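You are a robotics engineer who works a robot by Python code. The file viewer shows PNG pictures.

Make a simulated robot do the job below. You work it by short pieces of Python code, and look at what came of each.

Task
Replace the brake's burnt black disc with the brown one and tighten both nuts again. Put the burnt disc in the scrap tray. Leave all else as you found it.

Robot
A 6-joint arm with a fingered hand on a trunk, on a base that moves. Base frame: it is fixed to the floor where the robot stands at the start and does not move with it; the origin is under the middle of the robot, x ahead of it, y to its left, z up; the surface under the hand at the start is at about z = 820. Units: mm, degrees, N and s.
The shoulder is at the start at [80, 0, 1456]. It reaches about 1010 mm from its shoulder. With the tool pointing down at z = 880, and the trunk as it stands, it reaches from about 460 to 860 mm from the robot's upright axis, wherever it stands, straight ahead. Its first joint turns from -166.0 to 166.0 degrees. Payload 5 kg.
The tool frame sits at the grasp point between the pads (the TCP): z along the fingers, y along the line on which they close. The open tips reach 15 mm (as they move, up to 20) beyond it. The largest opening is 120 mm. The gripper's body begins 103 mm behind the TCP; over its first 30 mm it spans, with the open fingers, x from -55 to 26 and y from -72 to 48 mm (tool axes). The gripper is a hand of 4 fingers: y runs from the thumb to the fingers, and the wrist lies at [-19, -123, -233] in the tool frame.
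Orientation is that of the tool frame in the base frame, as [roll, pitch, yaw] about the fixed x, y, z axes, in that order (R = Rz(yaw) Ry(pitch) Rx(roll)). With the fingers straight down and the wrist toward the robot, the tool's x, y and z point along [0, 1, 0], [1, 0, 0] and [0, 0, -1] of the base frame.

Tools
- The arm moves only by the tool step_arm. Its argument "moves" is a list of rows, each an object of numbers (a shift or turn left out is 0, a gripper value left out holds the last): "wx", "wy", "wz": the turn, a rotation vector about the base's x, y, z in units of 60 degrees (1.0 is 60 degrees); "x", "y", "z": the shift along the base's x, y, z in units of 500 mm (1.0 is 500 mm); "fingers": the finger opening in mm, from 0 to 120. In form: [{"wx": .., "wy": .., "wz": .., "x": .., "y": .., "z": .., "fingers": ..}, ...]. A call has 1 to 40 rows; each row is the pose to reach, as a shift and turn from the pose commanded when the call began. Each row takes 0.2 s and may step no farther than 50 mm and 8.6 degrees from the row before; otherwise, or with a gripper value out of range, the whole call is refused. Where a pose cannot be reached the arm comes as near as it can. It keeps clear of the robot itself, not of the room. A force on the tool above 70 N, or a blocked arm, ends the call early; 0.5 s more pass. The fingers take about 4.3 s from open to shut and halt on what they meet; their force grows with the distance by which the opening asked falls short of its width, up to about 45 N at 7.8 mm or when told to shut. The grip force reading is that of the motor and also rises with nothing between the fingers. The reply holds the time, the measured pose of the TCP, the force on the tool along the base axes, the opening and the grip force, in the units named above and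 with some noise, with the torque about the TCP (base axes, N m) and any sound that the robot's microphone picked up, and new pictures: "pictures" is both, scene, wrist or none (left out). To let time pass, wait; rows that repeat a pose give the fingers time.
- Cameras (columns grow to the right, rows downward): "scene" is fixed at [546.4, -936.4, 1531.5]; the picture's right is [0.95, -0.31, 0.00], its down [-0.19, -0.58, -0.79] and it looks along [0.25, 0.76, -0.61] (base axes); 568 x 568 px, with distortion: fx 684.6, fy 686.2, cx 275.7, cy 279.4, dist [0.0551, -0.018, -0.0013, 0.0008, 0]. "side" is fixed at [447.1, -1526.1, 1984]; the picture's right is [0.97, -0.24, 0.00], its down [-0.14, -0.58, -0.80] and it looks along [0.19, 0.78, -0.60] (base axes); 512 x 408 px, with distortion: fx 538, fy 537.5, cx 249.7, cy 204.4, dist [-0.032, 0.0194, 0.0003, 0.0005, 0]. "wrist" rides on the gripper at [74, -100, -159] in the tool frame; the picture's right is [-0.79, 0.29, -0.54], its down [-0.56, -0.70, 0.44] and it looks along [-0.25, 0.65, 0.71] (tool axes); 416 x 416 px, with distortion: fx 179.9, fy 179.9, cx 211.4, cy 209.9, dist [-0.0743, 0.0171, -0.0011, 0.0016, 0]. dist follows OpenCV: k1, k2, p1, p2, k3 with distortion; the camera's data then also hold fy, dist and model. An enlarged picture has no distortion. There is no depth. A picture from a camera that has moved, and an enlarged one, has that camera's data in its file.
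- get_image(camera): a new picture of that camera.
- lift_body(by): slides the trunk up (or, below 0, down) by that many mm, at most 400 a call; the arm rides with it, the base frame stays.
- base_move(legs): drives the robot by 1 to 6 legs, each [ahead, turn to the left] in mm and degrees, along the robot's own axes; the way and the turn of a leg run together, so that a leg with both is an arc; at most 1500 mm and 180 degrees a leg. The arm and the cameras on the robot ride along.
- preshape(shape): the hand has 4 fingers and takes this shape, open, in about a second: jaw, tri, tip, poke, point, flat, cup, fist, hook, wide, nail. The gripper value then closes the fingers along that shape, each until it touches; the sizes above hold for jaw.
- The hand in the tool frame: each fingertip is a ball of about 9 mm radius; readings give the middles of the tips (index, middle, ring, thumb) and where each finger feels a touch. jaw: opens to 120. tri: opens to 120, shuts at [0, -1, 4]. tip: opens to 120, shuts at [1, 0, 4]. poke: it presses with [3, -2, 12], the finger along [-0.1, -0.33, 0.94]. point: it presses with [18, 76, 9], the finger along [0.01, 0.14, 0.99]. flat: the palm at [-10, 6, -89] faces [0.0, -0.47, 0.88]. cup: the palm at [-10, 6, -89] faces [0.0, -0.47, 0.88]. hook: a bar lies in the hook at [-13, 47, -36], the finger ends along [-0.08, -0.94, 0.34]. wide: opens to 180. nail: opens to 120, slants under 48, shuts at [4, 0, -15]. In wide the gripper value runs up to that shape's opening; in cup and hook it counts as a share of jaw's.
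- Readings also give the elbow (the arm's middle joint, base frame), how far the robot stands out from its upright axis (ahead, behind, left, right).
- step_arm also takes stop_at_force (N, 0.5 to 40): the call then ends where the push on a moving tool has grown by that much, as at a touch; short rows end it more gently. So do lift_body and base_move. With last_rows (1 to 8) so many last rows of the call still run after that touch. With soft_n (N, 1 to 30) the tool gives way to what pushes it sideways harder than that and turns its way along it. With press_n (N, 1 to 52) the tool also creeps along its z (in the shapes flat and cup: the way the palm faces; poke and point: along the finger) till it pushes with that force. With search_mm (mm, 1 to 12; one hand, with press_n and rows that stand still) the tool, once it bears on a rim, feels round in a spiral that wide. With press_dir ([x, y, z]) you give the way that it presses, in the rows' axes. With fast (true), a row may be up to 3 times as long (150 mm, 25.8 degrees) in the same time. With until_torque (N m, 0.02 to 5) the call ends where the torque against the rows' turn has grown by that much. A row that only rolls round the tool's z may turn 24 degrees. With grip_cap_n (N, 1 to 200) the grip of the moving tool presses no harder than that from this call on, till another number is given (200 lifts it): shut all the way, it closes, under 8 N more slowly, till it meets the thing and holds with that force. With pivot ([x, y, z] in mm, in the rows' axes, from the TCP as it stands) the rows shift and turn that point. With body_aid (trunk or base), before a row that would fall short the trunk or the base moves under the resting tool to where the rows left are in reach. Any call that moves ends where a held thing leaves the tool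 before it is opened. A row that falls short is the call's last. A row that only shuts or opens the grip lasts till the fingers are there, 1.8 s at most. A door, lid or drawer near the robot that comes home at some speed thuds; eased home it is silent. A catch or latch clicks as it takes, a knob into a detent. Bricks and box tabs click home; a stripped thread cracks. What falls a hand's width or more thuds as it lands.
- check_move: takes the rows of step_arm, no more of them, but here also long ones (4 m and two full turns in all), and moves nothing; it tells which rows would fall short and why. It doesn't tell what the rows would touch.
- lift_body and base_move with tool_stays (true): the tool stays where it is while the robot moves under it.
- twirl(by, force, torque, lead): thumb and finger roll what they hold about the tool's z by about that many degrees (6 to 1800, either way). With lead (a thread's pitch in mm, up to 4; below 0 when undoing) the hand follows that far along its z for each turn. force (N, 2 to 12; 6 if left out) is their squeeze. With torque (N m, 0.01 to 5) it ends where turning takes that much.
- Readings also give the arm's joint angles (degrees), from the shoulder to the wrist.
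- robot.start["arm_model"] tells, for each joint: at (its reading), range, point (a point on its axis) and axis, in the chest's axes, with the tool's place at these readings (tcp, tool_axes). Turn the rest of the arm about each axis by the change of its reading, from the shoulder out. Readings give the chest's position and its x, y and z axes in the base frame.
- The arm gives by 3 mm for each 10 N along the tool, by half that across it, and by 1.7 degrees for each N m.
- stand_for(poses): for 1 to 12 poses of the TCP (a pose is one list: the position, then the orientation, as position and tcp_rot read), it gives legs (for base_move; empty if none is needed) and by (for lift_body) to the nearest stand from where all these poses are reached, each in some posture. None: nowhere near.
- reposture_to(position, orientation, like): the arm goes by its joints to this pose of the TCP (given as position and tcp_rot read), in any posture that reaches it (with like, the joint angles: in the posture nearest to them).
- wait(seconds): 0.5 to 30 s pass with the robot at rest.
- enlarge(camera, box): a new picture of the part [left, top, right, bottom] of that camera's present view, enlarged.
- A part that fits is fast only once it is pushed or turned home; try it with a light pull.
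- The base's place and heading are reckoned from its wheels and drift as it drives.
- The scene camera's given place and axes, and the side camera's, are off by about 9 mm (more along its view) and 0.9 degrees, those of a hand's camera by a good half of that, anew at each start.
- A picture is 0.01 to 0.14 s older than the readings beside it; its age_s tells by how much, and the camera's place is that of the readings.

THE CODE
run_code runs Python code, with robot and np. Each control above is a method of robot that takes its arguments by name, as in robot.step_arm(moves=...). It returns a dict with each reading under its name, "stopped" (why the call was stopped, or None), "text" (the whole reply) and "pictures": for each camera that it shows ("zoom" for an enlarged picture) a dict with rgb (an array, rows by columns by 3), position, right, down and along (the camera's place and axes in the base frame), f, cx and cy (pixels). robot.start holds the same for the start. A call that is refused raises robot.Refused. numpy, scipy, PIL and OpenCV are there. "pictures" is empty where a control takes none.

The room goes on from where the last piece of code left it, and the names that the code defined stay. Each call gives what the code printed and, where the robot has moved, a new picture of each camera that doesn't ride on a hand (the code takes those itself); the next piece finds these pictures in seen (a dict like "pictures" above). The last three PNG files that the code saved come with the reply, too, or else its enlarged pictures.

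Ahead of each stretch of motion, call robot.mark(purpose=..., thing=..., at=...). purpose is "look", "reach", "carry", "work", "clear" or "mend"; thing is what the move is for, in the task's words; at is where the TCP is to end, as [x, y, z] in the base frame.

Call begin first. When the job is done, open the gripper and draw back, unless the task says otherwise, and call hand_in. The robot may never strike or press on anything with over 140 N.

Request:
begin()

```text
The code runs in /workdir/runs/start0.
time: 0.0
position: [593.5, 57.3, 1147.6]
tcp_rot: [179.9, -0.1, 89.9]
force: [-0.2, -0.3, 0.2]
torque: [0.0, 0.0, 0.01]
opening: 119.5
grip_force: 0.1
shape: jaw
fingertips: [[8.3, 68.0, 3.7], [-14.5, 68.7, 4.9], [-35.5, 69.8, 0.1], [-0.4, -68.2, 1.8]]
joint angles: [-5.5, 23.6, 0.0, 128.5, -3.7, -115.2, 2.8]
elbow: [279.1, 21.2, 1096.8]
trunk travel left (down, up): [-735.0, 105.0]
robot x, y, heading: [-2.8, -1.0, -0.2]
stands out: [685.0, 296.0, 338.0, 338.0]
chest position: [-0.0, -0.6, 1455.8]
chest axes: [[1.0, 0.0, -0.0001], [0.0, 1.0, 0.0], [0.0001, 0.0, 1.0]]
at 0 s; pictures: scene, side
```

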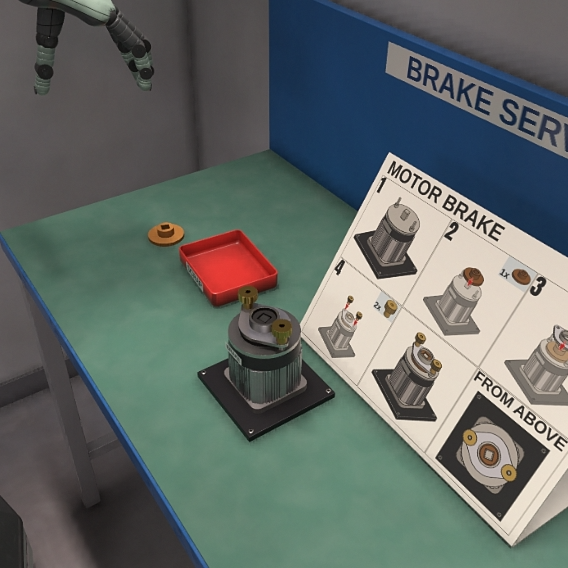

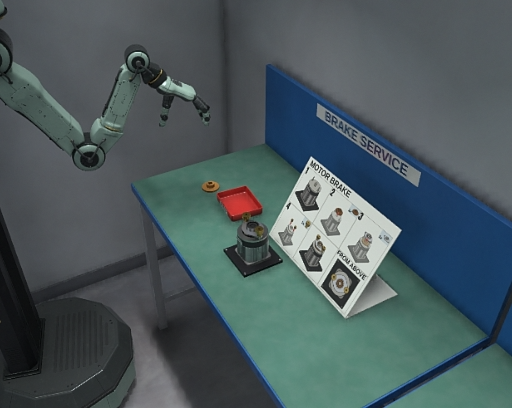

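```python
from PIL import Image
import json
print({k:(v if k not in('pictures',) else None) for k,v in robot.start.items()})
def save(p,name,scale=1):
    im=Image.fromarray(np.array(p['rgb']).astype(np.uint8))
    if scale!=1: im=im.resize((int(im.width*scale),int(im.height*scale)),Image.LANCZOS)
    im.save(name)
Z={}
def zoom(cam,box,name):
    r=robot.enlarge(camera=cam,box=box)
    p=r['pictures']['zoom']; Z[name]=p; save(p,name+'.png'); print(name,p['rgb'].shape,{k:v for k,v in p.items() if k!='rgb'})
    return p
zoom('scene',[215,270,315,370],'a1')
zoom('scene',[300,150,568,418],'a2')
zoom('scene',[370,330,568,528],'a3')
```

```text
{'stopped': None, 'text': 'time: 0.0\nposition: [593.5, 57.3, 1147.6]\ntcp_rot: [179.9, -0.1, 89.9]\nforce: [-0.2, -0.3, 0.2]\ntorque: [0.0, 0.0, 0.01]\nopening: 119.5\ngrip_force: 0.1\nshape: jaw\nfingertips: [[8.3, 68.0, 3.7], [-14.5, 68.7, 4.9], [-35.5, 69.8, 0.1], [-0.4, -68.2, 1.8]]\njoint angles: [-5.5, 23.6, 0.0, 128.5, -3.7, -115.2, 2.8]\nelbow: [279.1, 21.2, 1096.8]\ntrunk travel left (down, up): [-735.0, 105.0]\nrobot x, y, heading: [-2.8, -1.0, -0.2]\nstands out: [685.0, 296.0, 338.0, 338.0]\nchest position: [-0.0, -0.6, 1455.8]\nchest axes: [[1.0, 0.0, -0.0001], [0.0, 1.0, 0.0], [0.0001, 0.0, 1.0]]', 'time': 0.0, 'position': [593.5, 57.3, 1147.6], 'tcp_rot': [179.9, -0.1, 89.9], 'force': [-0.2, -0.3, 0.2], 'torque': [0.0, 0.0, 0.01], 'opening': 119.5, 'grip_force': 0.1, 'shape': 'jaw', 'fingertips': [[8.3, 68.0, 3.7], [-14.5, 68.7, 4.9], [-35.5, 69.8, 0.1], [-0.4, -68.2, 1.8]], 'joint angles': [-5.5, 23.6, 0.0, 128.5, -3.7, -115.2, 2.8], 'elbow': [279.1, 21.2, 1096.8], 'trunk travel left (down, up)': [-735.0, 105.0], 'robot x, y, heading': [-2.8, -1.0, -0.2], 'stands out': [685.0, 296.0, 338.0, 338.0], 'chest position': [-0.0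, -0.6, 1455.8], 'chest axes': [[1.0, 0.0, -0.0001], [0.0, 1.0, 0.0], [0.0001, 0.0, 1.0]], 'pictures': None, 'arm_model': {'at': [-5.51, 23.62, 0.0, 128.53, -3.68, -115.17, 2.8], 'range': [[-164.0, 164.0], [-66.0, 124.0], [0.0, 0.0], [2.0, 147.0], [-164.0, 164.0], [-115.0, 115.0], [-172.0, 172.0]], 'point': [[79.9, 0.0, 105.1], [79.9, 0.0, 0.1], [128.6, 4.7, -111.8], [277.6, 19.1, -357.4], [362.2, 27.2, -279.3], [469.7, 37.6, -74.9], [511.9, 37.6, -130.8]], 'axis': [[0.0001, 0.0, -1.0], [0.0961, -0.9954, 0.0], [0.0, 0.0, 0.0], [0.0961, -0.9954, 0.0], [0.4649, 0.0449, 0.8842], [0.0394, -0.9988, 0.03], [0.6028, -0.0002, -0.7979]], 'slides': [False, False, False, False, False, False, False], 'tcp': [592.9, 57.0, -307.8], 'tool_axes': [[-0.0004, 1.0, -0.0005], [1.0, 0.0004, 0.0012], [0.0012, -0.0005, -1.0]]}}
a1 (568, 568, 3) {'position': array([ 546.4, -936.4, 1531.5]), 'right': array([ 0.951 , -0.3091,  0.    ]), 'down': array([-0.1877, -0.5774, -0.7946]), 'along': array([ 0.2456,  0.7557, -0.6072]), 'f': 3888.6, 'cx': 344.8, 'cy': 53.8, 'age_s': 0.045}
a2 (568, 568, 3) {'position': array([ 546.4, -936.4, 1531.5]), 'right': array([ 0.951 , -0.3091,  0.    ]), 'down': array([-0.1877, -0.5774, -0.7946]), 'along': array([ 0.2456,  0.7557, -0.6072]), 'f': 1457.3, 'cx': -49.7, 'cy': 274.0, 'age_s': 0.045}
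a3 (568, 568, 3) {'position': array([ 546.4, -936.4, 1531.5]), 'right': array([ 0.951 , -0.3091,  0.    ]), 'down': array([-0.1877, -0.5774, -0.7946]), 'along': array([ 0.2456,  0.7557, -0.6072]), 'f': 1981.5, 'cx': -270.2, 'cy': -145.1, 'age_s': 0.045}
at 0 s; pictures: a1.png, a2.png, a3.png
```

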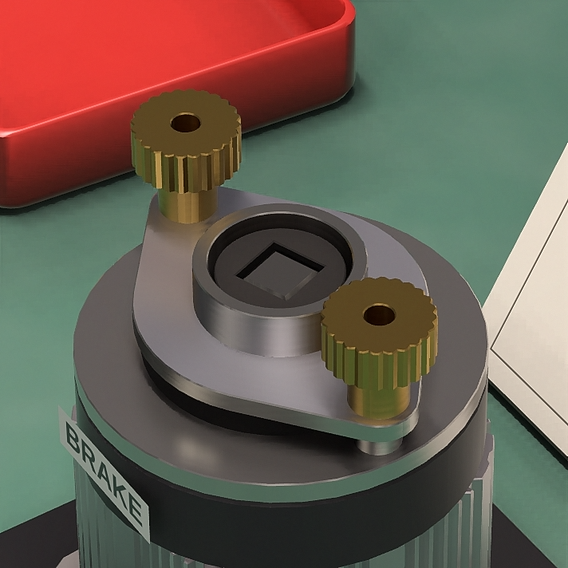

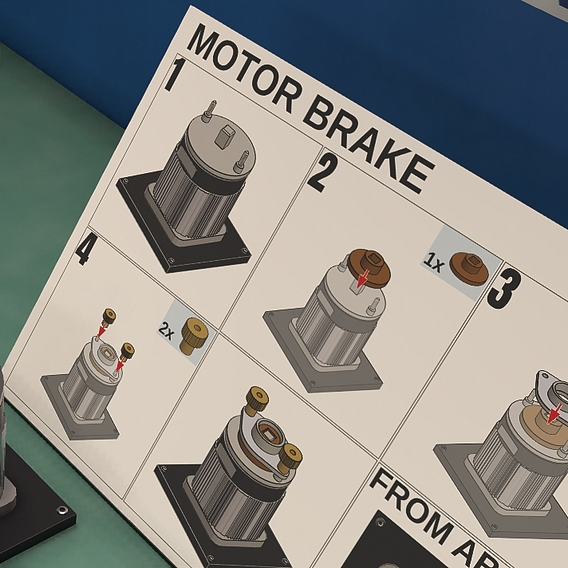

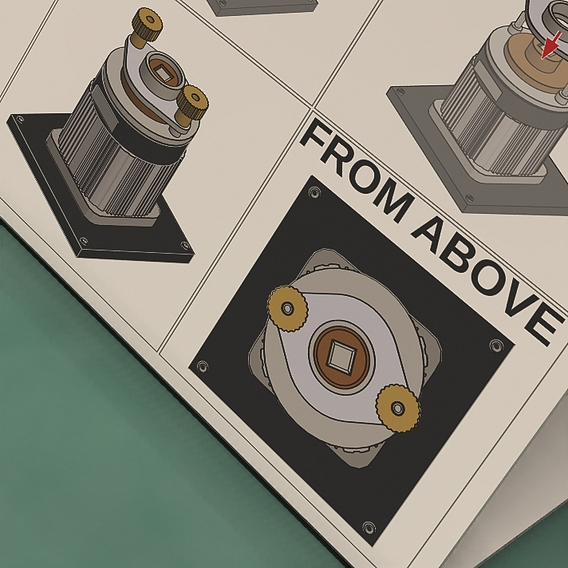

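```python
zoom('scene',[350,185,445,280],'b1')
zoom('scene',[130,198,202,270],'b2')
zoom('side',[335,195,410,270],'b3')
```

```text
b1 (568, 568, 3) {'position': array([ 546.4, -936.4, 1531.5]), 'right': array([ 0.951 , -0.3091,  0.    ]), 'down': array([-0.1877, -0.5774, -0.7946]), 'along': array([ 0.2456,  0.7557, -0.6072]), 'f': 4109.6, 'cx': -444.6, 'cy': 564.0, 'age_s': 0.045}
b2 (568, 568, 3) {'position': array([ 546.4, -936.4, 1531.5]), 'right': array([ 0.951 , -0.3091,  0.    ]), 'down': array([-0.1877, -0.5774, -0.7946]), 'along': array([ 0.2456,  0.7557, -0.6072]), 'f': 5415.8, 'cx': 1150.1, 'cy': 641.4, 'age_s': 0.045}
b3 (410, 512, 3) {'position': array([  447.1, -1526.1,  1984. ]), 'right': array([ 0.9719, -0.2354,  0.    ]), 'down': array([-0.1416, -0.5845, -0.7989]), 'along': array([ 0.1881,  0.7765, -0.6014]), 'f': 2927.0, 'cx': -413.6, 'cy': 51.2, 'age_s': 0.024}
at 0 s; pictures: b1.png, b2.png, b3.png
```

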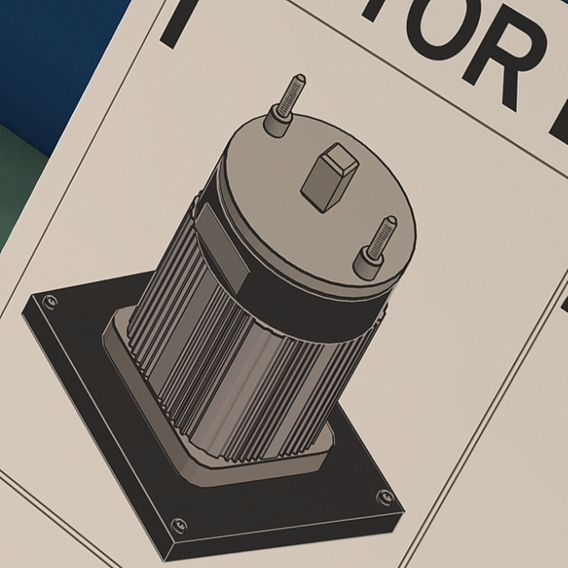

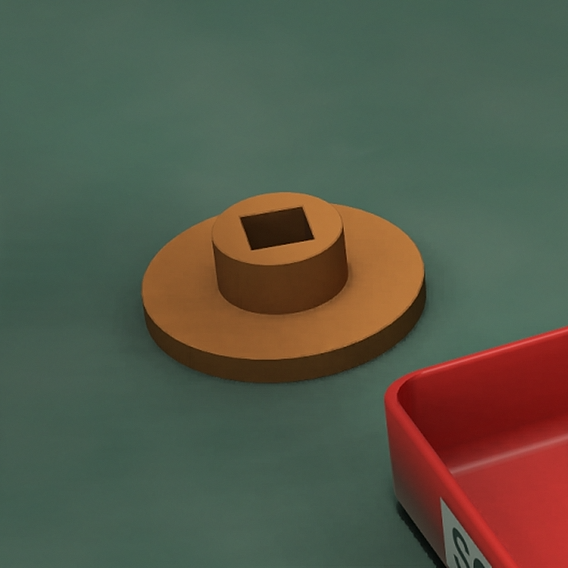

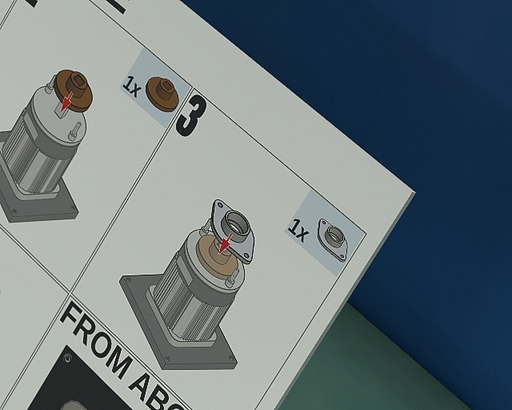

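```python
zoom('side',[215,205,290,280],'c1')
zoom('side',[190,160,270,230],'c2')
r=robot.get_image(camera='wrist'); w=r['pictures']['wrist']; save(w,'c3.png',2); print({k:v for k,v in w.items() if k!='rgb'})
```

```text
c1 (410, 512, 3) {'position': array([  447.1, -1526.1,  1984. ]), 'right': array([ 0.9719, -0.2354,  0.    ]), 'down': array([-0.1416, -0.5845, -0.7989]), 'along': array([ 0.1881,  0.7765, -0.6014]), 'f': 2933.4, 'cx': 240.7, 'cy': -3.3, 'age_s': 0.024}
c2 (410, 512, 3) {'position': array([  447.1, -1526.1,  1984. ]), 'right': array([ 0.9719, -0.2354,  0.    ]), 'down': array([-0.1416, -0.5845, -0.7989]), 'along': array([ 0.1881,  0.7765, -0.6014]), 'f': 3146.5, 'cx': 371.3, 'cy': 259.8, 'age_s': 0.024}
{'position': array([ 493.5,  128.7, 1306.4]), 'right': array([ 0.2869, -0.789 ,  0.5432]), 'down': array([-0.6991, -0.5601, -0.4444]), 'along': array([ 0.6549, -0.2523, -0.7123]), 'f': 179.9, 'cx': 211.4, 'cy': 209.9, 'fy': 179.9, 'dist': array([-0.0743,  0.0171, -0.0011,  0.0016,  0.    ]), 'model': 'radial', 'age_s': 0.051}
at 0 s; pictures: c1.png, c2.png, c3.png
```

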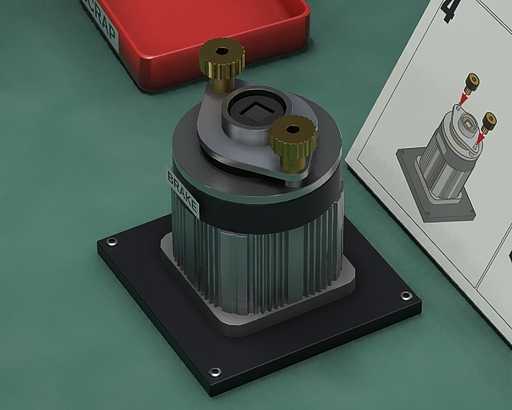

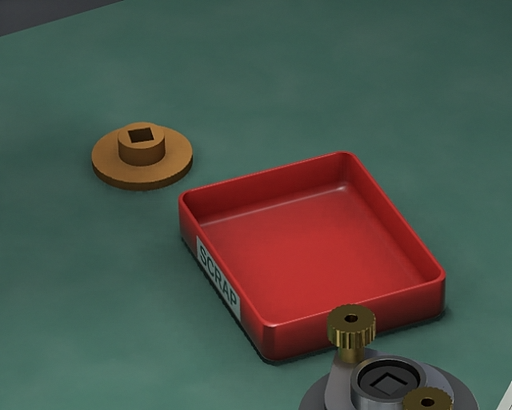

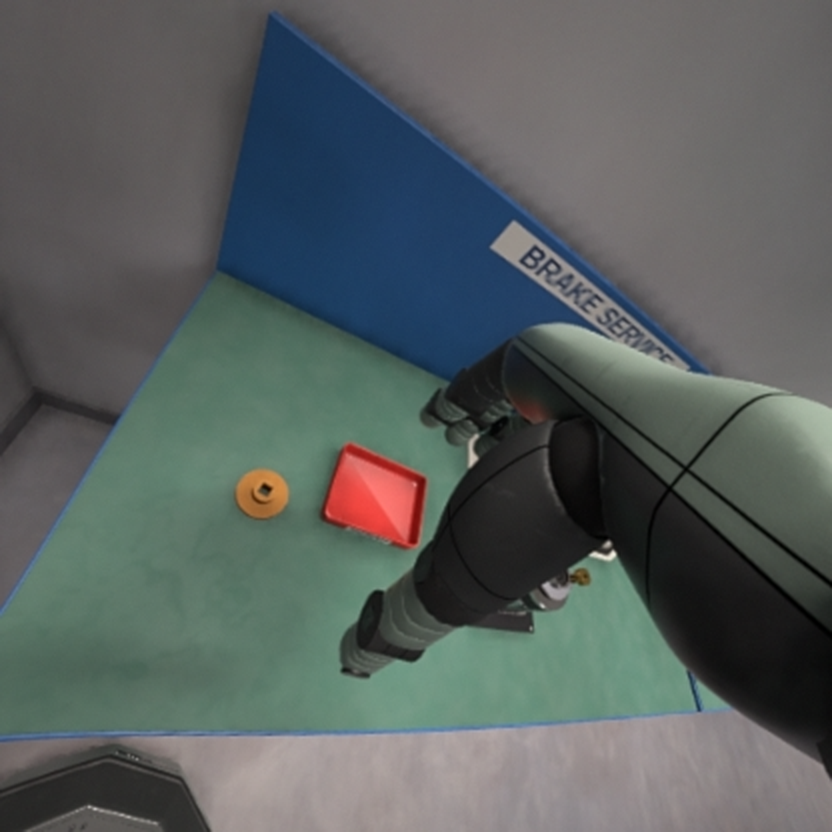

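```python
import cv2
from scipy.spatial.transform import Rotation as Rot
def ray(p,u,v):
    fy=p.get('fy',p['f'])
    if 'dist' in p and p['dist'] is not None:
        K=np.array([[p['f'],0,p['cx']],[0,fy,p['cy']],[0,0,1.]])
        x,y=cv2.undistortPoints(np.array([[[u,v]]],float),K,np.array(p['dist'],float))[0,0]
    else:
        x,y=(u-p['cx'])/p['f'],(v-p['cy'])/fy
    d=np.array(p['right'])*x+np.array(p['down'])*y+np.array(p['along'])
    return np.array(p['position'],float),d/np.linalg.norm(d)
def onz(p,u,v,z):
    o,d=ray(p,u,v); return o+d*(z-o[2])/d[2]
def tri(*rs):
    A=np.zeros((3,3));b=np.zeros(3)
    for o,d in rs:
        M=np.eye(3)-np.outer(d,d);A+=M;b+=M@o
    X=np.linalg.solve(A,b)
    return X,[float(np.linalg.norm((np.eye(3)-np.outer(d,d))@(X-o))) for o,d in rs]
def proj(p,X):
    X=np.array(X,float)-np.array(p['position'])
    x,y,z=X@p['right'],X@p['down'],X@p['along']
    x,y=x/z,y/z
    if 'dist' in p and p['dist'] is not None:
        k1,k2,p1,p2,k3=p['dist'];r2=x*x+y*y;s=1+k1*r2+k2*r2*r2+k3*r2**3
        x,y=x*s+2*p1*x*y+p2*(r2+2*x*x),y*s+p1*(r2+2*y*y)+2*p2*x*y
    return np.stack([p['f']*x+p['cx'],p.get('fy',p['f'])*y+p['cy']],-1)
np.set_printoptions(precision=2,suppress=True)
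W0=w
print('nutA',tri(ray(Z['a1'],185,122),ray(Z['c1'],222,50)))
print('nutB',tri(ray(Z['a1'],379,314),ray(Z['c1'],293,129)))
print('disc',tri(ray(Z['b2'],277,228),ray(Z['c2'],141,135)), tri(ray(Z['b2'],277,228),ray(Z['c2'],141,135),ray(w,265/2,488/2)))
for n,(u,v) in dict(l=(197,374),f=(250,439),r=(335,397)).items():
    print(n,onz(robot.start['pictures']['scene'],u,v,820))
for n,(u,v) in dict(l=(98,255),f=(211,397),r=(422,313)).items():
    print(n,onz(Z['c1'],u,v,820))
print('disc',onz(Z['b2'],285,305,820),onz(Z['c2'],143,162,820),onz(w,131,247,826))
zoom('scene',[20,0,170,120],'d1')
zoom('side',[145,70,225,135],'d2')
zoom('wrist',[100,200,230,300],'d3')
```

```text
nutA (array([850.13, 197.6 , 601.55]), [0.8677203243358038, 0.8677203243360074])
nutB (array([ 813.93, -147.58,  804.17]), [1.8576191488393987, 1.857619148839252])
disc (array([ 636.78, -241.15, 1086.05]), [3.562630763920436, 3.5626307639206374]) (array([681.96, 125.96, 837.81]), [8.803497752293309, 13.443526055481296, 11.5525224836303])
l [ 656.14 -229.84  820.  ]
f [ 695.93 -367.24  820.  ]
r [ 829.48 -333.1   820.  ]
l [ 669.51 -249.93  820.  ]
f [ 707.51 -380.61  820.  ]
r [ 841.4  -342.83  820.  ]
disc [680.77 136.17 820.  ] [693.36 112.69 820.  ] [665.26 124.01 826.  ]
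d1 (568, 568, 3) {'position': array([ 546.4, -936.4, 1531.5]), 'right': array([ 0.95, -0.31,  0.  ]), 'down': array([-0.19, -0.58, -0.79]), 'along': array([ 0.25,  0.76, -0.61]), 'f': 2617.3, 'cx': 968.3, 'cy': 1109.1, 'age_s': 0.045}
d2 (410, 512, 3) {'position': array([  447.1, -1526.1,  1984. ]), 'right': array([ 0.97, -0.24,  0.  ]), 'down': array([-0.14, -0.58, -0.8 ]), 'along': array([ 0.19,  0.78, -0.6 ]), 'f': 3367.0, 'cx': 662.1, 'cy': 844.7, 'age_s': 0.024}
d3 (416, 416, 3) {'position': array([ 493.5,  128.7, 1306.4]), 'right': array([ 0.29, -0.79,  0.54]), 'down': array([-0.7 , -0.56, -0.44]), 'along': array([ 0.65, -0.25, -0.71]), 'f': 550.6, 'cx': 358.2, 'cy': 78.5, 'age_s': 0.051}
at 0 s; pictures: d1.png, d2.png, d3.png
```

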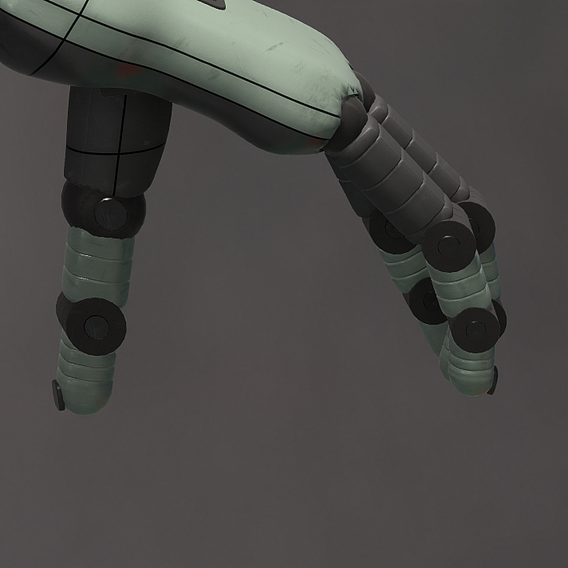

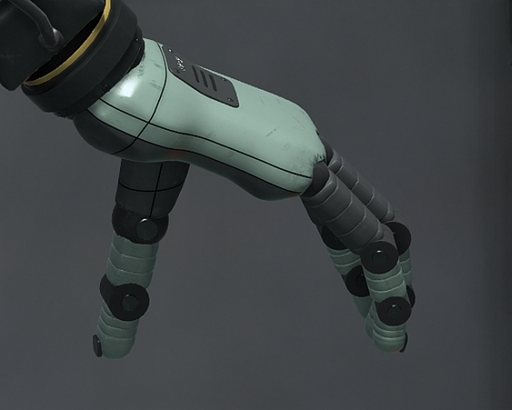

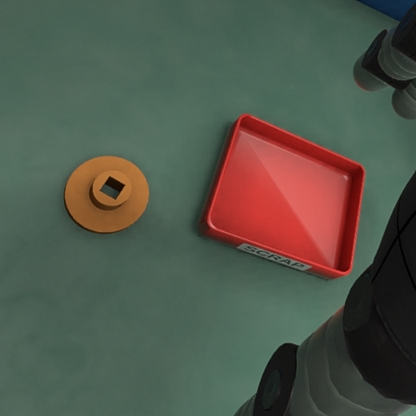

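```python
for z in (930,940,950,960,970):
    print(z,onz(Z['a1'],185,122,z),onz(Z['a1'],379,314,z),onz(Z['a1'],279,260,z))
def Rtool(r): return Rot.from_euler('xyz',r['tcp_rot'],degrees=True).as_matrix()
def tips(r): return np.array(r['position'])+np.array(r['fingertips'])@Rtool(r).T
print(tips(robot.start), proj(Z['d1'],tips(robot.start)), proj(Z['d2'],tips(robot.start)), proj(W0,tips(robot.start))*2)
def zoom(cam,box,name,show=True):
    r=robot.enlarge(camera=cam,box=[float(b) for b in box])
    p=r['pictures']['zoom']; p['cam']=cam; p['r']={k:v for k,v in r.items() if k!='pictures'}; Z[name]=p
    if show: save(p,name+'.png',2 if cam=='wrist' else 1)
    return p
p=zoom('wrist',[235,260,305,330],'e1'); print(p['r'])
zoom('wrist',[96,212,166,282],'e2')
zoom('scene',[185,280,350,445],'e3')
```

```text
930 [ 743.2 -202.1  930. ] [ 766.28 -285.74  930.  ] [ 749.78 -259.89  930.  ]
940 [ 739.93 -214.3   940.  ] [ 762.63 -296.55  940.  ] [ 746.4  -271.13  940.  ]
950 [ 736.66 -226.51  950.  ] [ 758.97 -307.37  950.  ] [ 743.02 -282.38  950.  ]
960 [ 733.39 -238.72  960.  ] [ 755.32 -318.19  960.  ] [ 739.64 -293.63  960.  ]
970 [ 730.12 -250.93  970.  ] [ 751.66 -329.01  970.  ] [ 736.26 -304.88  970.  ]
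[[ 661.52   65.49 1144.03]
 [ 662.18   42.69 1142.79]
 [ 663.24   21.68 1147.56]
 [ 525.3    57.02 1145.68]] [[454.92 359.77]
 [466.59 384.14]
 [477.07 392.16]
 [ 94.47 406.38]] [[347.84 297.33]
 [356.31 319.24]
 [364.5  329.58]
 [ 90.73 331.08]] [[437.52 405.05]
 [462.41 424.07]
 [489.76 436.74]
 [373.61 623.72]]
{'stopped': None, 'text': '5.49 times; it has an f, cx and cy of its own', '5.49 times; it has an f, cx and cy of its own': ''}
at 0 s; pictures: e1.png, e2.png, e3.png
```

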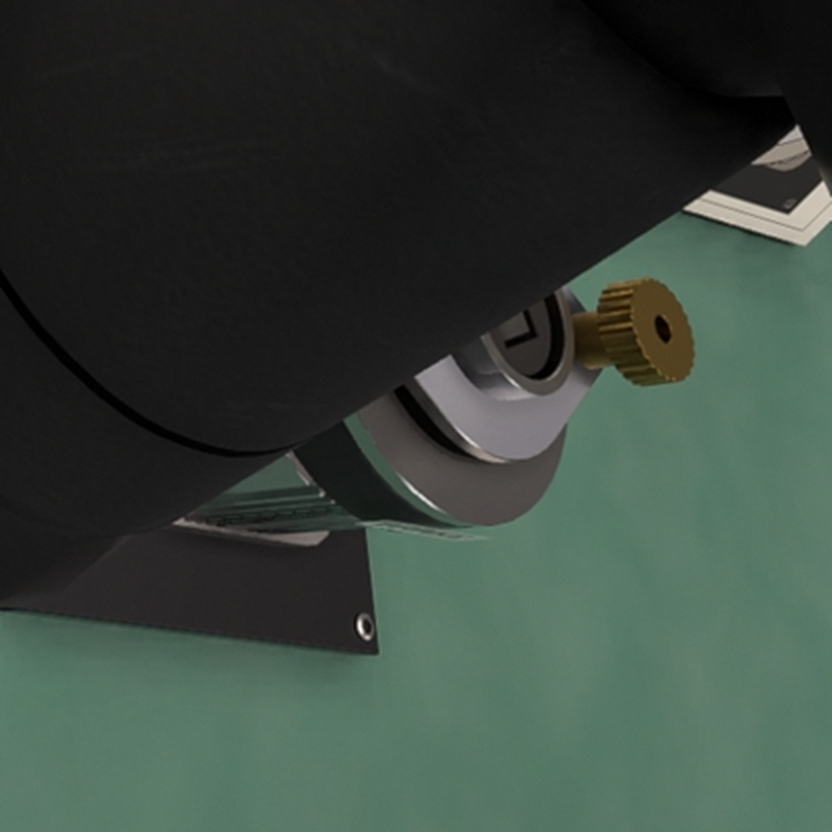

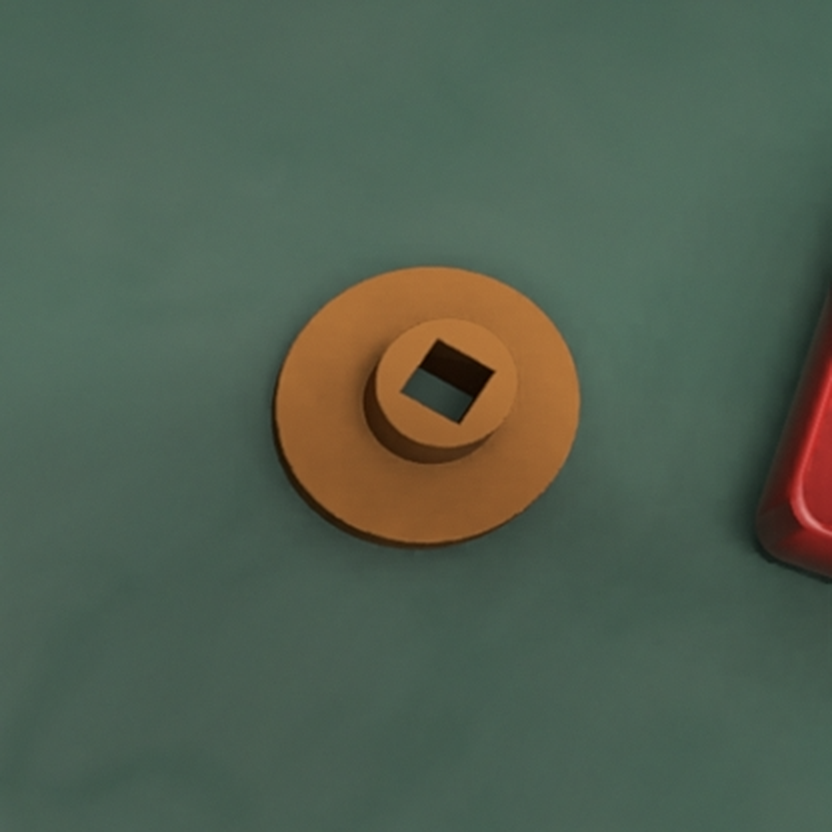

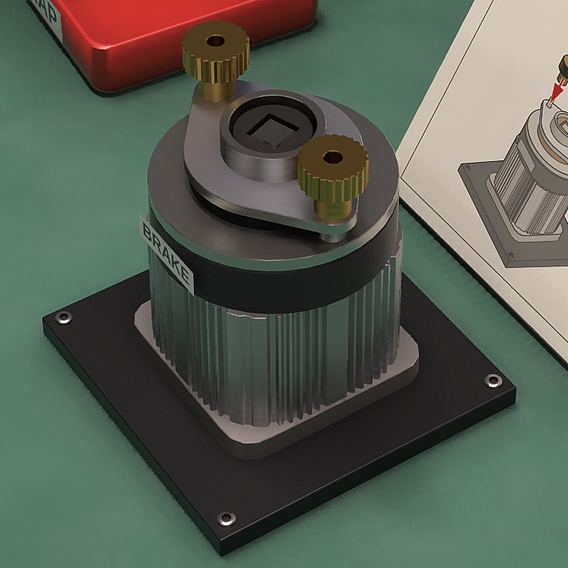

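```python
from scipy.optimize import least_squares
for n,c in dict(a1='scene',a2='scene',a3='scene',b1='scene',b2='scene',b3='side',c1='side',c2='side',d1='scene',d2='side',d3='wrist').items(): Z[n]['cam']=c
W0['cam']='wrist'; Z['W0']=W0
for n in Z: Z[n]['r']=robot.start
LAST=robot.start
def zoom(cam,box,name,show=True):
    r=robot.enlarge(camera=cam,box=[float(b) for b in box])
    p=r['pictures']['zoom']; p['cam']=cam; p['r']=LAST; Z[name]=p
    if show: save(p,name+'.png',2 if cam=='wrist' else 1)
    return p
CAL={c:np.zeros(6) for c in('scene','side','wrist')}
def cor(p,cal=None):
    if isinstance(p,str): p=Z[p]
    c=(cal or CAL)[p['cam']]
    A=np.array([p['right'],p['down'],p['along']],float).T
    U,_,Vt=np.linalg.svd(A);A=U@Vt
    B=A@Rot.from_rotvec(np.radians(c[3:])).as_matrix()
    q=dict(p); q['position']=np.array(p['position'])+A@c[:3]; q['right'],q['down'],q['along']=B.T
    return q
OBS=[] # img, point(name or xyz), u, v, sigma
def ob(img,pt,u,v,s=1.5,sc=None):
    if sc is None: sc=2 if Z[img]['cam']=='wrist' else 1
    OBS.append((img,pt,(u+.5)/sc-.5,(v+.5)/sc-.5,s))
PT={}
CON=[]
def BA(verbose=True):
    names=sorted({o[1] for o in OBS if isinstance(o[1],str)})
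    for n in names:
        if n not in PT:
            o=[o for o in OBS if isinstance(o[1],str) and o[1]==n][0]; PT[n]=onz(cor(o[0]),o[2],o[3],860)
    x0=np.concatenate([CAL[c] for c in('scene','side','wrist')]+[PT[n] for n in names])
    def un(x): return {c:x[6*i:6*i+6] for i,c in enumerate(('scene','side','wrist'))},{n:x[18+3*i:21+3*i] for i,n in enumerate(names)}
    def f(x):
        cal,P=un(x); cs={i:cor(i,cal) for i in {o[0] for o in OBS}}
        r=[(proj(cs[i],P[n] if isinstance(n,str) else n)-[u,v])/s for i,n,u,v,s in OBS]
        r+=[cal['scene']/[6,6,10,.6,.6,.6],cal['side']/[6,6,10,.6,.6,.6],cal['wrist']/[3.5,3.5,6,.4,.4,.4]]
        r+=[np.atleast_1d(c(P)) for c in CON]
        return np.concatenate(r)
    s=least_squares(f,x0,x_scale='jac')
    cal,P=un(s.x); CAL.update(cal); PT.update(P)
    sd=np.sqrt(np.diag(np.linalg.pinv(s.jac.T@s.jac))); sc,sp=un(sd)
    if verbose:
        for c in cal: print(c,cal[c],sc[c])
        for n in names: print(n,P[n],sp[n])
        for k,o in enumerate(OBS):
            if np.abs(s.fun[2*k:2*k+2]).max()>1.5: print('res',o[0],o[1],s.fun[2*k:2*k+2]*o[4])
        print('cost',s.cost,len(OBS))
ob('a1','nA',185,122);ob('c1','nA',222,50);ob('e3','nA',215,40)
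ob('a1','nB',379,314);ob('c1','nB',293,129);ob('e3','nB',333,157);ob('e1','nB',663,329)
ob('e3','sF',226,518);ob('c1','sF',215,371);ob('e1','sF',365,627)
ob('e3','sL',63,316);ob('c1','sL',112,241);ob('e3','sR',493,380);ob('c1','sR',405,295)
for k,(a,b,c) in enumerate(zip([(240,217),(303,206),(314,238),(250,250)],[(128,130),(150,127),(153,139),(131,142)],[(401,391),(438,338),(496,372),(460,424)])):
    ob('b2',f'h{k}',*a);ob('c2',f'h{k}',*b);ob('e2',f'h{k}',*c)
    print(onz(Z['b2'],*a,841),onz(Z['e2'],c[0]/2,c[1]/2,841))
T=tips(robot.start)
ob('d1',T[3],87,390,3);ob('d1',T[2],470,370,3);ob('d2',T[3],115,342,3);ob('d2',T[2],389,336,3)
ob('d3',T[0],373,71,2,1);ob('d3',T[1],410,100,2,1)
CON+= [lambda P:(P['nA'][2]-P['nB'][2])/.3, lambda P:(P['sF'][2]-P['sL'][2])/.2, lambda P:(P['sF'][2]-P['sR'][2])/.2, lambda P:(P['sF'][2]-830)/5,
 lambda P:((P['nA']+P['nB']-P['sL']-P['sR'])[:2]/2)/.4, lambda P:np.array([P[f'h{k}'][2]-P['h0'][2] for k in(1,2,3)])/.1]
BA()
```

```text
[673.74 144.32 841.  ] [659.83 130.71 841.  ]
[688.67 144.45 841.  ] [674.08 130.86 841.  ]
[688.48 130.1  841.  ] [673.91 116.16 841.  ]
[673.39 129.67 841.  ] [659.84 116.26 841.  ]
scene [ 3.2  -3.14  6.05 -0.48 -0.15 -0.02] [3.12 3.18 4.55 0.18 0.16 0.2 ]
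side [-3.1   1.34 -5.75  0.1  -0.34  0.38] [4.68 4.77 7.47 0.16 0.15 0.22]
wrist [ 2.34 -4.88  3.76  0.42  0.37  0.11] [1.47 1.27 3.88 0.26 0.3  0.19]
h0 [672.03 130.17 840.82] [1.11 2.23 2.29]
h1 [686.65 130.27 840.81] [1.14 2.23 2.29]
h2 [686.45 115.92 840.82] [1.13 2.17 2.29]
h3 [671.77 115.79 840.82] [1.11 2.17 2.29]
nA [ 731.22 -250.14  963.79] [1.51 2.75 1.97]
nB [ 753.04 -327.76  963.81] [1.7  2.69 1.95]
sF [ 698.34 -366.81  830.15] [1.93 2.75 2.43]
sL [ 664.16 -245.    830.16] [1.52 2.72 2.44]
sR [ 819.62 -332.64  830.16] [2.06 2.83 2.44]
cost 7.226786458202249 32
at 0 s; pictures: none, as the robot has not moved
```

```python
S0=robot.start['pictures']['scene']; S0['cam']='scene'; Z['S0']=S0
for n,uv in dict(boardL=(300,336),boardN=(512,545),tableCorner=(0,232),tableFront=(205,560),trayA=(181,262),trayB=(214,306),trayC=(277,286)).items(): print(n,onz(cor('S0'),*uv,820))
def Ryaw(yaw): return Rot.from_euler('xyz',[180,0,yaw],degrees=True)
def row(d=(0,0,0),w=(0,0,0),f=None):
    r=dict(x=float(d[0])/500,y=float(d[1])/500,z=float(d[2])/500,wx=float(w[0])/60,wy=float(w[1])/60,wz=float(w[2])/60)
    if f is not None: r['fingers']=float(f)
    return r
p0=np.array(robot.start['position'])
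for yaw in (60,90,105):
  for P in ([731,-250,1020],[731,-250,960],[753,-328,960],[742,-289,930],[620,-150,835],[679,123,838]):
    c=robot.check_move(moves=[row(np.array(P)-p0,(0,0,yaw-90))]); print(yaw,P,c['text'][:200])
```

```text
boardL [ 823.16 -206.36  820.  ]
boardN [ 933.89 -602.45  820.  ]
tableCorner [391.62 230.02 820.  ]
tableFront [ 602.43 -515.71  820.  ]
trayA [688.82  36.89 820.  ]
trayB [715.12 -96.73 820.  ]
trayC [827.56 -78.83 820.  ]
60 [731, -250, 1020] every row is in reach
fingertips at the last pose, as now bent (base frame): [[793.0, -277.0, 1017.0], [783.0, -297.0, 1016.0], [772.0, -316.0, 1021.0], [671.0, -216.0, 1019.0]]
60 [731, -250, 960] every row is in reach
fingertips at the last pose, as now bent (base frame): [[793.0, -277.0, 957.0], [783.0, -297.0, 956.0], [772.0, -316.0, 961.0], [671.0, -216.0, 959.0]]
60 [753, -328, 960] every row is in reach
fingertips at the last pose, as now bent (base frame): [[815.0, -355.0, 957.0], [805.0, -375.0, 956.0], [794.0, -394.0, 961.0], [693.0, -294.0, 959.0]]
60 [742, -289, 930] every row is in reach
fingertips at the last pose, as now bent (base frame): [[804.0, -316.0, 927.0], [794.0, -336.0, 926.0], [783.0, -355.0, 931.0], [682.0, -255.0, 929.0]]
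60 [620, -150, 835] every row is in reach
fingertips at the last pose, as now bent (base frame): [[682.0, -177.0, 832.0], [672.0, -197.0, 831.0], [661.0, -216.0, 836.0], [560.0, -116.0, 834.0]]
60 [679, 123, 838] every row is in reach
fingertips at the last pose, as now bent (base frame): [[741.0, 96.0, 835.0], [731.0, 76.0, 834.0], [720.0, 57.0, 839.0], [619.0, 157.0, 837.0]]
90 [731, -250, 1020] every row is in reach
fingertips at the last pose, as now bent (base frame): [[798.0, -242.0, 1017.0], [799.0, -264.0, 1016.0], [799.0, -286.0, 1021.0], [661.0, -250.0, 1019.0]]
90 [731, -250, 960] every row is in reach
fingertips at the last pose, as now bent (base frame): [[798.0, -242.0, 957.0], [799.0, -264.0, 956.0], [799.0, -286.0, 961.0], [661.0, -250.0, 959.0]]
90 [753, -328, 960] every row is in reach
fingertips at the last pose, as now bent (base frame): [[820.0, -320.0, 957.0], [821.0, -342.0, 956.0], [821.0, -364.0, 961.0], [683.0, -328.0, 959.0]]
90 [742, -289, 930] every row is in reach
fingertips at the last pose, as now bent (base frame): [[809.0, -281.0, 927.0], [810.0, -303.0, 926.0], [810.0, -325.0, 931.0], [672.0, -289.0, 929.0]]
90 [620, -150, 835] every row is in reach
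fingertips at the last pose, as now bent (base frame): [[687.0, -142.0, 832.0], [688.0, -164.0, 831.0], [688.0, -186.0, 836.0], [550.0, -150.0, 834.0]]
90 [679, 123, 838] every row is in reach
fingertips at the last pose, as now bent (base frame): [[746.0, 131.0, 835.0], [747.0, 109.0, 834.0], [747.0, 87.0, 839.0], [609.0, 123.0, 837.0]]
105 [731, -250, 1020] every row is in reach
fingertips at the last pose, as now bent (base frame): [[794.0, -225.0, 1017.0], [801.0, -246.0, 1016.0], [806.0, -267.0, 1021.0], [664.0, -268.0, 1019.0]]
105 [731, -250, 960] every row is in reach
fingertips at the last pose, as now bent (base frame): [[794.0, -225.0, 957.0], [801.0, -246.0, 956.0], [806.0, -267.0, 961.0], [664.0, -268.0, 959.0]]
105 [753, -328, 960] every row is in reach
fingertips at the last pose, as now bent (base frame): [[816.0, -303.0, 957.0], [823.0, -324.0, 956.0], [828.0, -345.0, 961.0], [686.0, -346.0, 959.0]]
105 [742, -289, 930] every row is in reach
fingertips at the last pose, as now bent (base frame): [[805.0, -264.0, 927.0], [812.0, -285.0, 926.0], [817.0, -306.0, 931.0], [675.0, -307.0, 929.0]]
105 [620, -150, 835] every row is in reach
fingertips at the last pose, as now bent (base frame): [[683.0, -125.0, 832.0], [690.0, -146.0, 831.0], [695.0, -167.0, 836.0], [553.0, -168.0, 834.0]]
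105 [679, 123, 838] every row is in reach
fingertips at the last pose, as now bent (base frame): [[742.0, 148.0, 835.0], [749.0, 127.0, 834.0], [754.0, 106.0, 839.0], [612.0, 105.0, 837.0]]
at 0 s; pictures: scene, side
```

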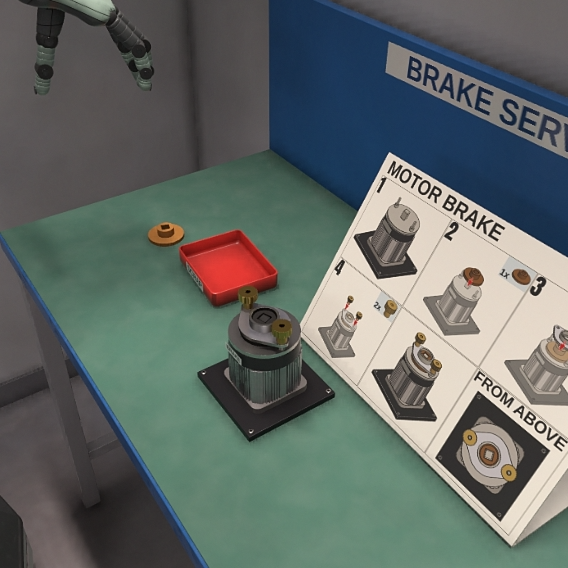

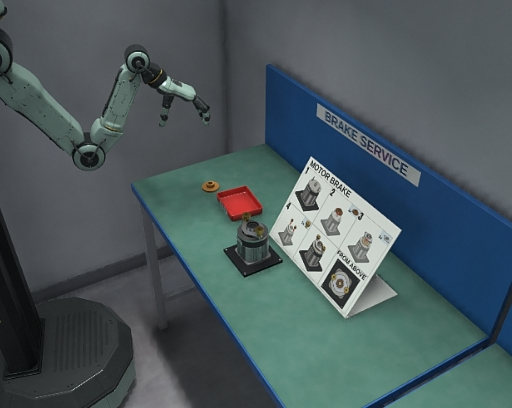

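```python
from scipy.ndimage import gaussian_filter1d
CMD=dict(p=np.array(robot.start['position'],float),R=Rot.from_euler('xyz',robot.start['tcp_rot'],degrees=True))
def rep(r,full=False):
    global LAST
    LAST={k:v for k,v in r.items() if k!='pictures'}
    skip=('elbow','trunk travel','robot x','stands out','chest')
    print(' | '.join(l for l in r['text'].split('\n') if full or not l.startswith(skip)))
    if r['stopped']: print('STOPPED:',r['stopped'])
    return r
def sync():
    CMD['p']=np.array(LAST['position'],float); CMD['R']=Rot.from_euler('xyz',LAST['tcp_rot'],degrees=True)
def path(pts,R=None,f=None,v=38,n=None,sm=12,rs=(0,1)):
    P=np.array([CMD['p']]+[np.array(p,float) for p in pts])
    L=np.r_[0,np.cumsum(np.linalg.norm(np.diff(P,axis=0),axis=1))]; Lt=max(L[-1],1e-6)
    m=max(int(Lt*2),10); s=np.linspace(0,Lt,m); Q=np.stack([np.interp(s,L,P[:,i]) for i in range(3)],1)
    if len(pts)>1 and sm>0:
        k=min(m-1,int(sm*2*4)); E=np.vstack([2*Q[0]-Q[k:0:-1],Q,2*Q[-1]-Q[-2:-k-2:-1]]); Q=gaussian_filter1d(E,sm*2,axis=0,mode='nearest')[k:k+m]; Q[-1]=P[-1]
    w=np.zeros(3) if R is None else (R*CMD['R'].inv()).as_rotvec(degrees=True)
    if n is None: n=int(max(2,np.ceil(Lt*1.57/v),np.ceil(np.linalg.norm(w)*1.57/7.5/(rs[1]-rs[0]))))
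    rows=[]
    for i in range(1,n+1):
        a=(1-np.cos(np.pi*i/n))/2
        q=np.array([np.interp(a*Lt,s,Q[:,j]) for j in range(3)])
        b=np.clip((a-rs[0])/(rs[1]-rs[0]),0,1)
        rows.append(row(q-CMD['p'],w*b,f))
    return rows
def go(pts,R=None,f=None,v=38,n=None,sm=12,rs=(0,1),hold=0,**kw):
    rows=path(pts,R,f,v,n,sm,rs); rows+= [rows[-1]]*hold
    r=rep(robot.step_arm(moves=rows,**kw))
    if r['stopped']: sync()
    else:
        CMD['p']=np.array(pts[-1],float)
        if R is not None: CMD['R']=R
    return r
robot.mark(purpose='reach',thing='first nut',at=[731,-251,962])
rep(robot.preshape(shape='tip'))
r=go([[728,-245,1030],[731,-251,1000]],R=Ryaw(90),f=48,pictures='wrist')
w=r['pictures']['wrist']; w['cam']='wrist'; w['r']=LAST; Z['W1']=w; save(w,'w1.png',2)
```

```text
time: 0.9 | position: [593.4, 57.3, 1147.8] | tcp_rot: [179.9, -0.1, 89.9] | force: [-0.2, -0.1, -0.1] | torque: [0.03, -0.04, 0.04] | opening: 116.1 | grip_force: 0.0 | shape: tip | fingertips: [[-0.1, 64.1, 5.2], [-12.3, -3.9, -50.5], [-33.3, -8.4, -62.8], [-0.2, -69.7, 2.1]] | joint angles: [-5.5, 23.6, 0.0, 128.5, -3.7, -115.2, 2.8]
time: 4.5 | position: [730.2, -251.8, 999.9] | tcp_rot: [180.0, -0.1, 89.9] | force: [1.2, 0.4, -0.1] | torque: [0.01, 0.0, 0.0] | opening: 47.3 | grip_force: 0.0 | shape: tip | fingertips: [[1.6, 33.1, 5.2], [-12.0, -3.8, -55.7], [-33.6, -8.2, -64.9], [0.2, -34.3, 3.4]] | joint angles: [27.2, 34.7, 0.0, 77.3, 16.3, -78.6, -25.7] | joints allow a turn about the tool's z of: [120.0, -60.0]
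at 4 s; pictures: scene, side, w1.png
```

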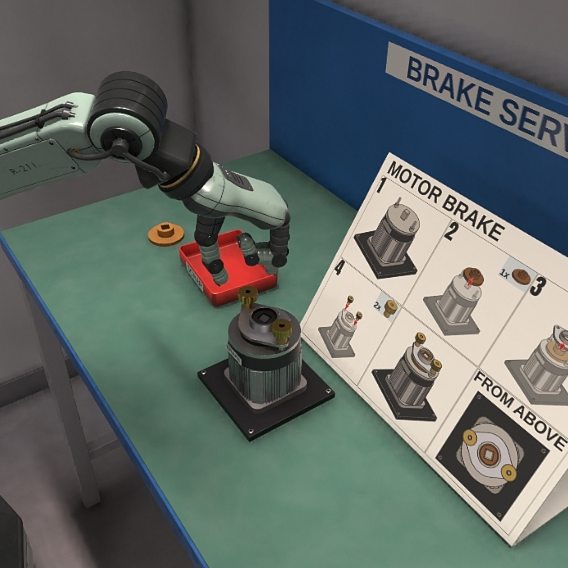

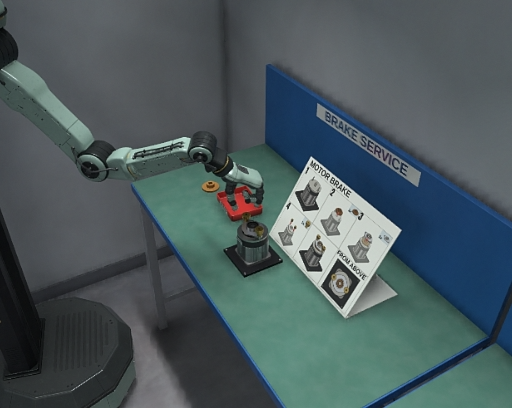

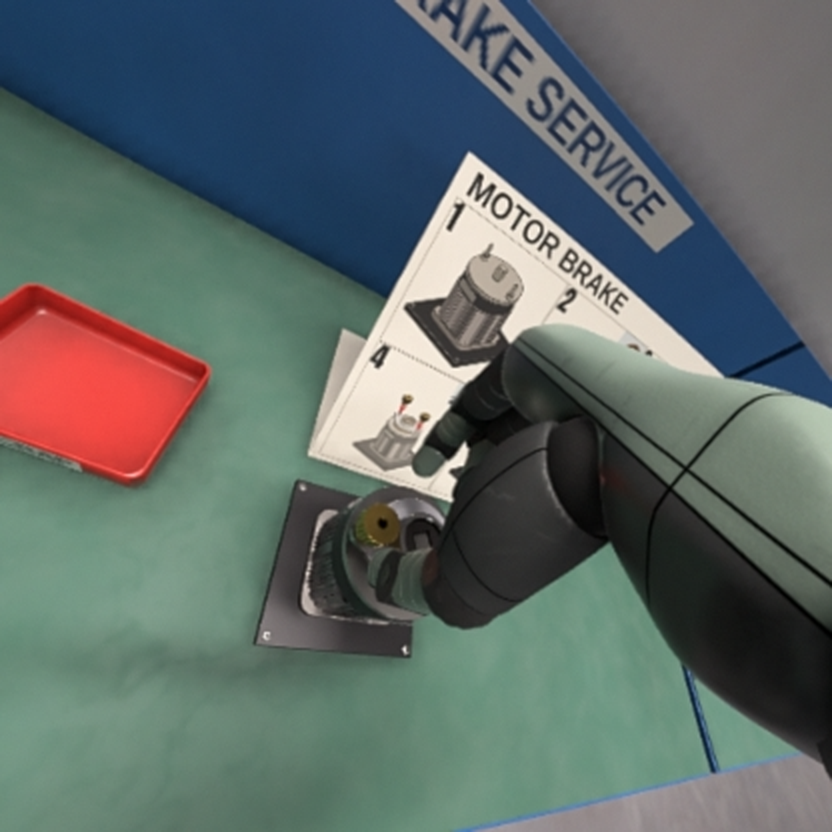

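```python
zoom('wrist',[160,212,245,297],'f1')
zoom('wrist',[115,215,235,335],'f2')
zoom('scene',[200,235,300,335],'f3')
T=tips(LAST); print(T); print(proj(cor('f1'),T)*2+.5,proj(cor('f3'),T)); print(proj(cor('f1'),PT['nA'])*2+.5)
```

```text
[[ 763.3  -250.25  994.7 ]
 [ 726.38 -263.89 1055.58]
 [ 721.94 -285.5  1064.74]
 [ 695.9  -251.53  996.5 ]]
[[ 511.48  202.47]
 [ 884.15  360.  ]
 [1129.62  495.59]
 [ 344.36  722.16]] [[400.9  187.8 ]
 [254.28  29.18]
 [260.8   52.71]
 [116.14 240.37]]
[308.36 483.67]
at 4 s; pictures: f1.png, f2.png, f3.png
```

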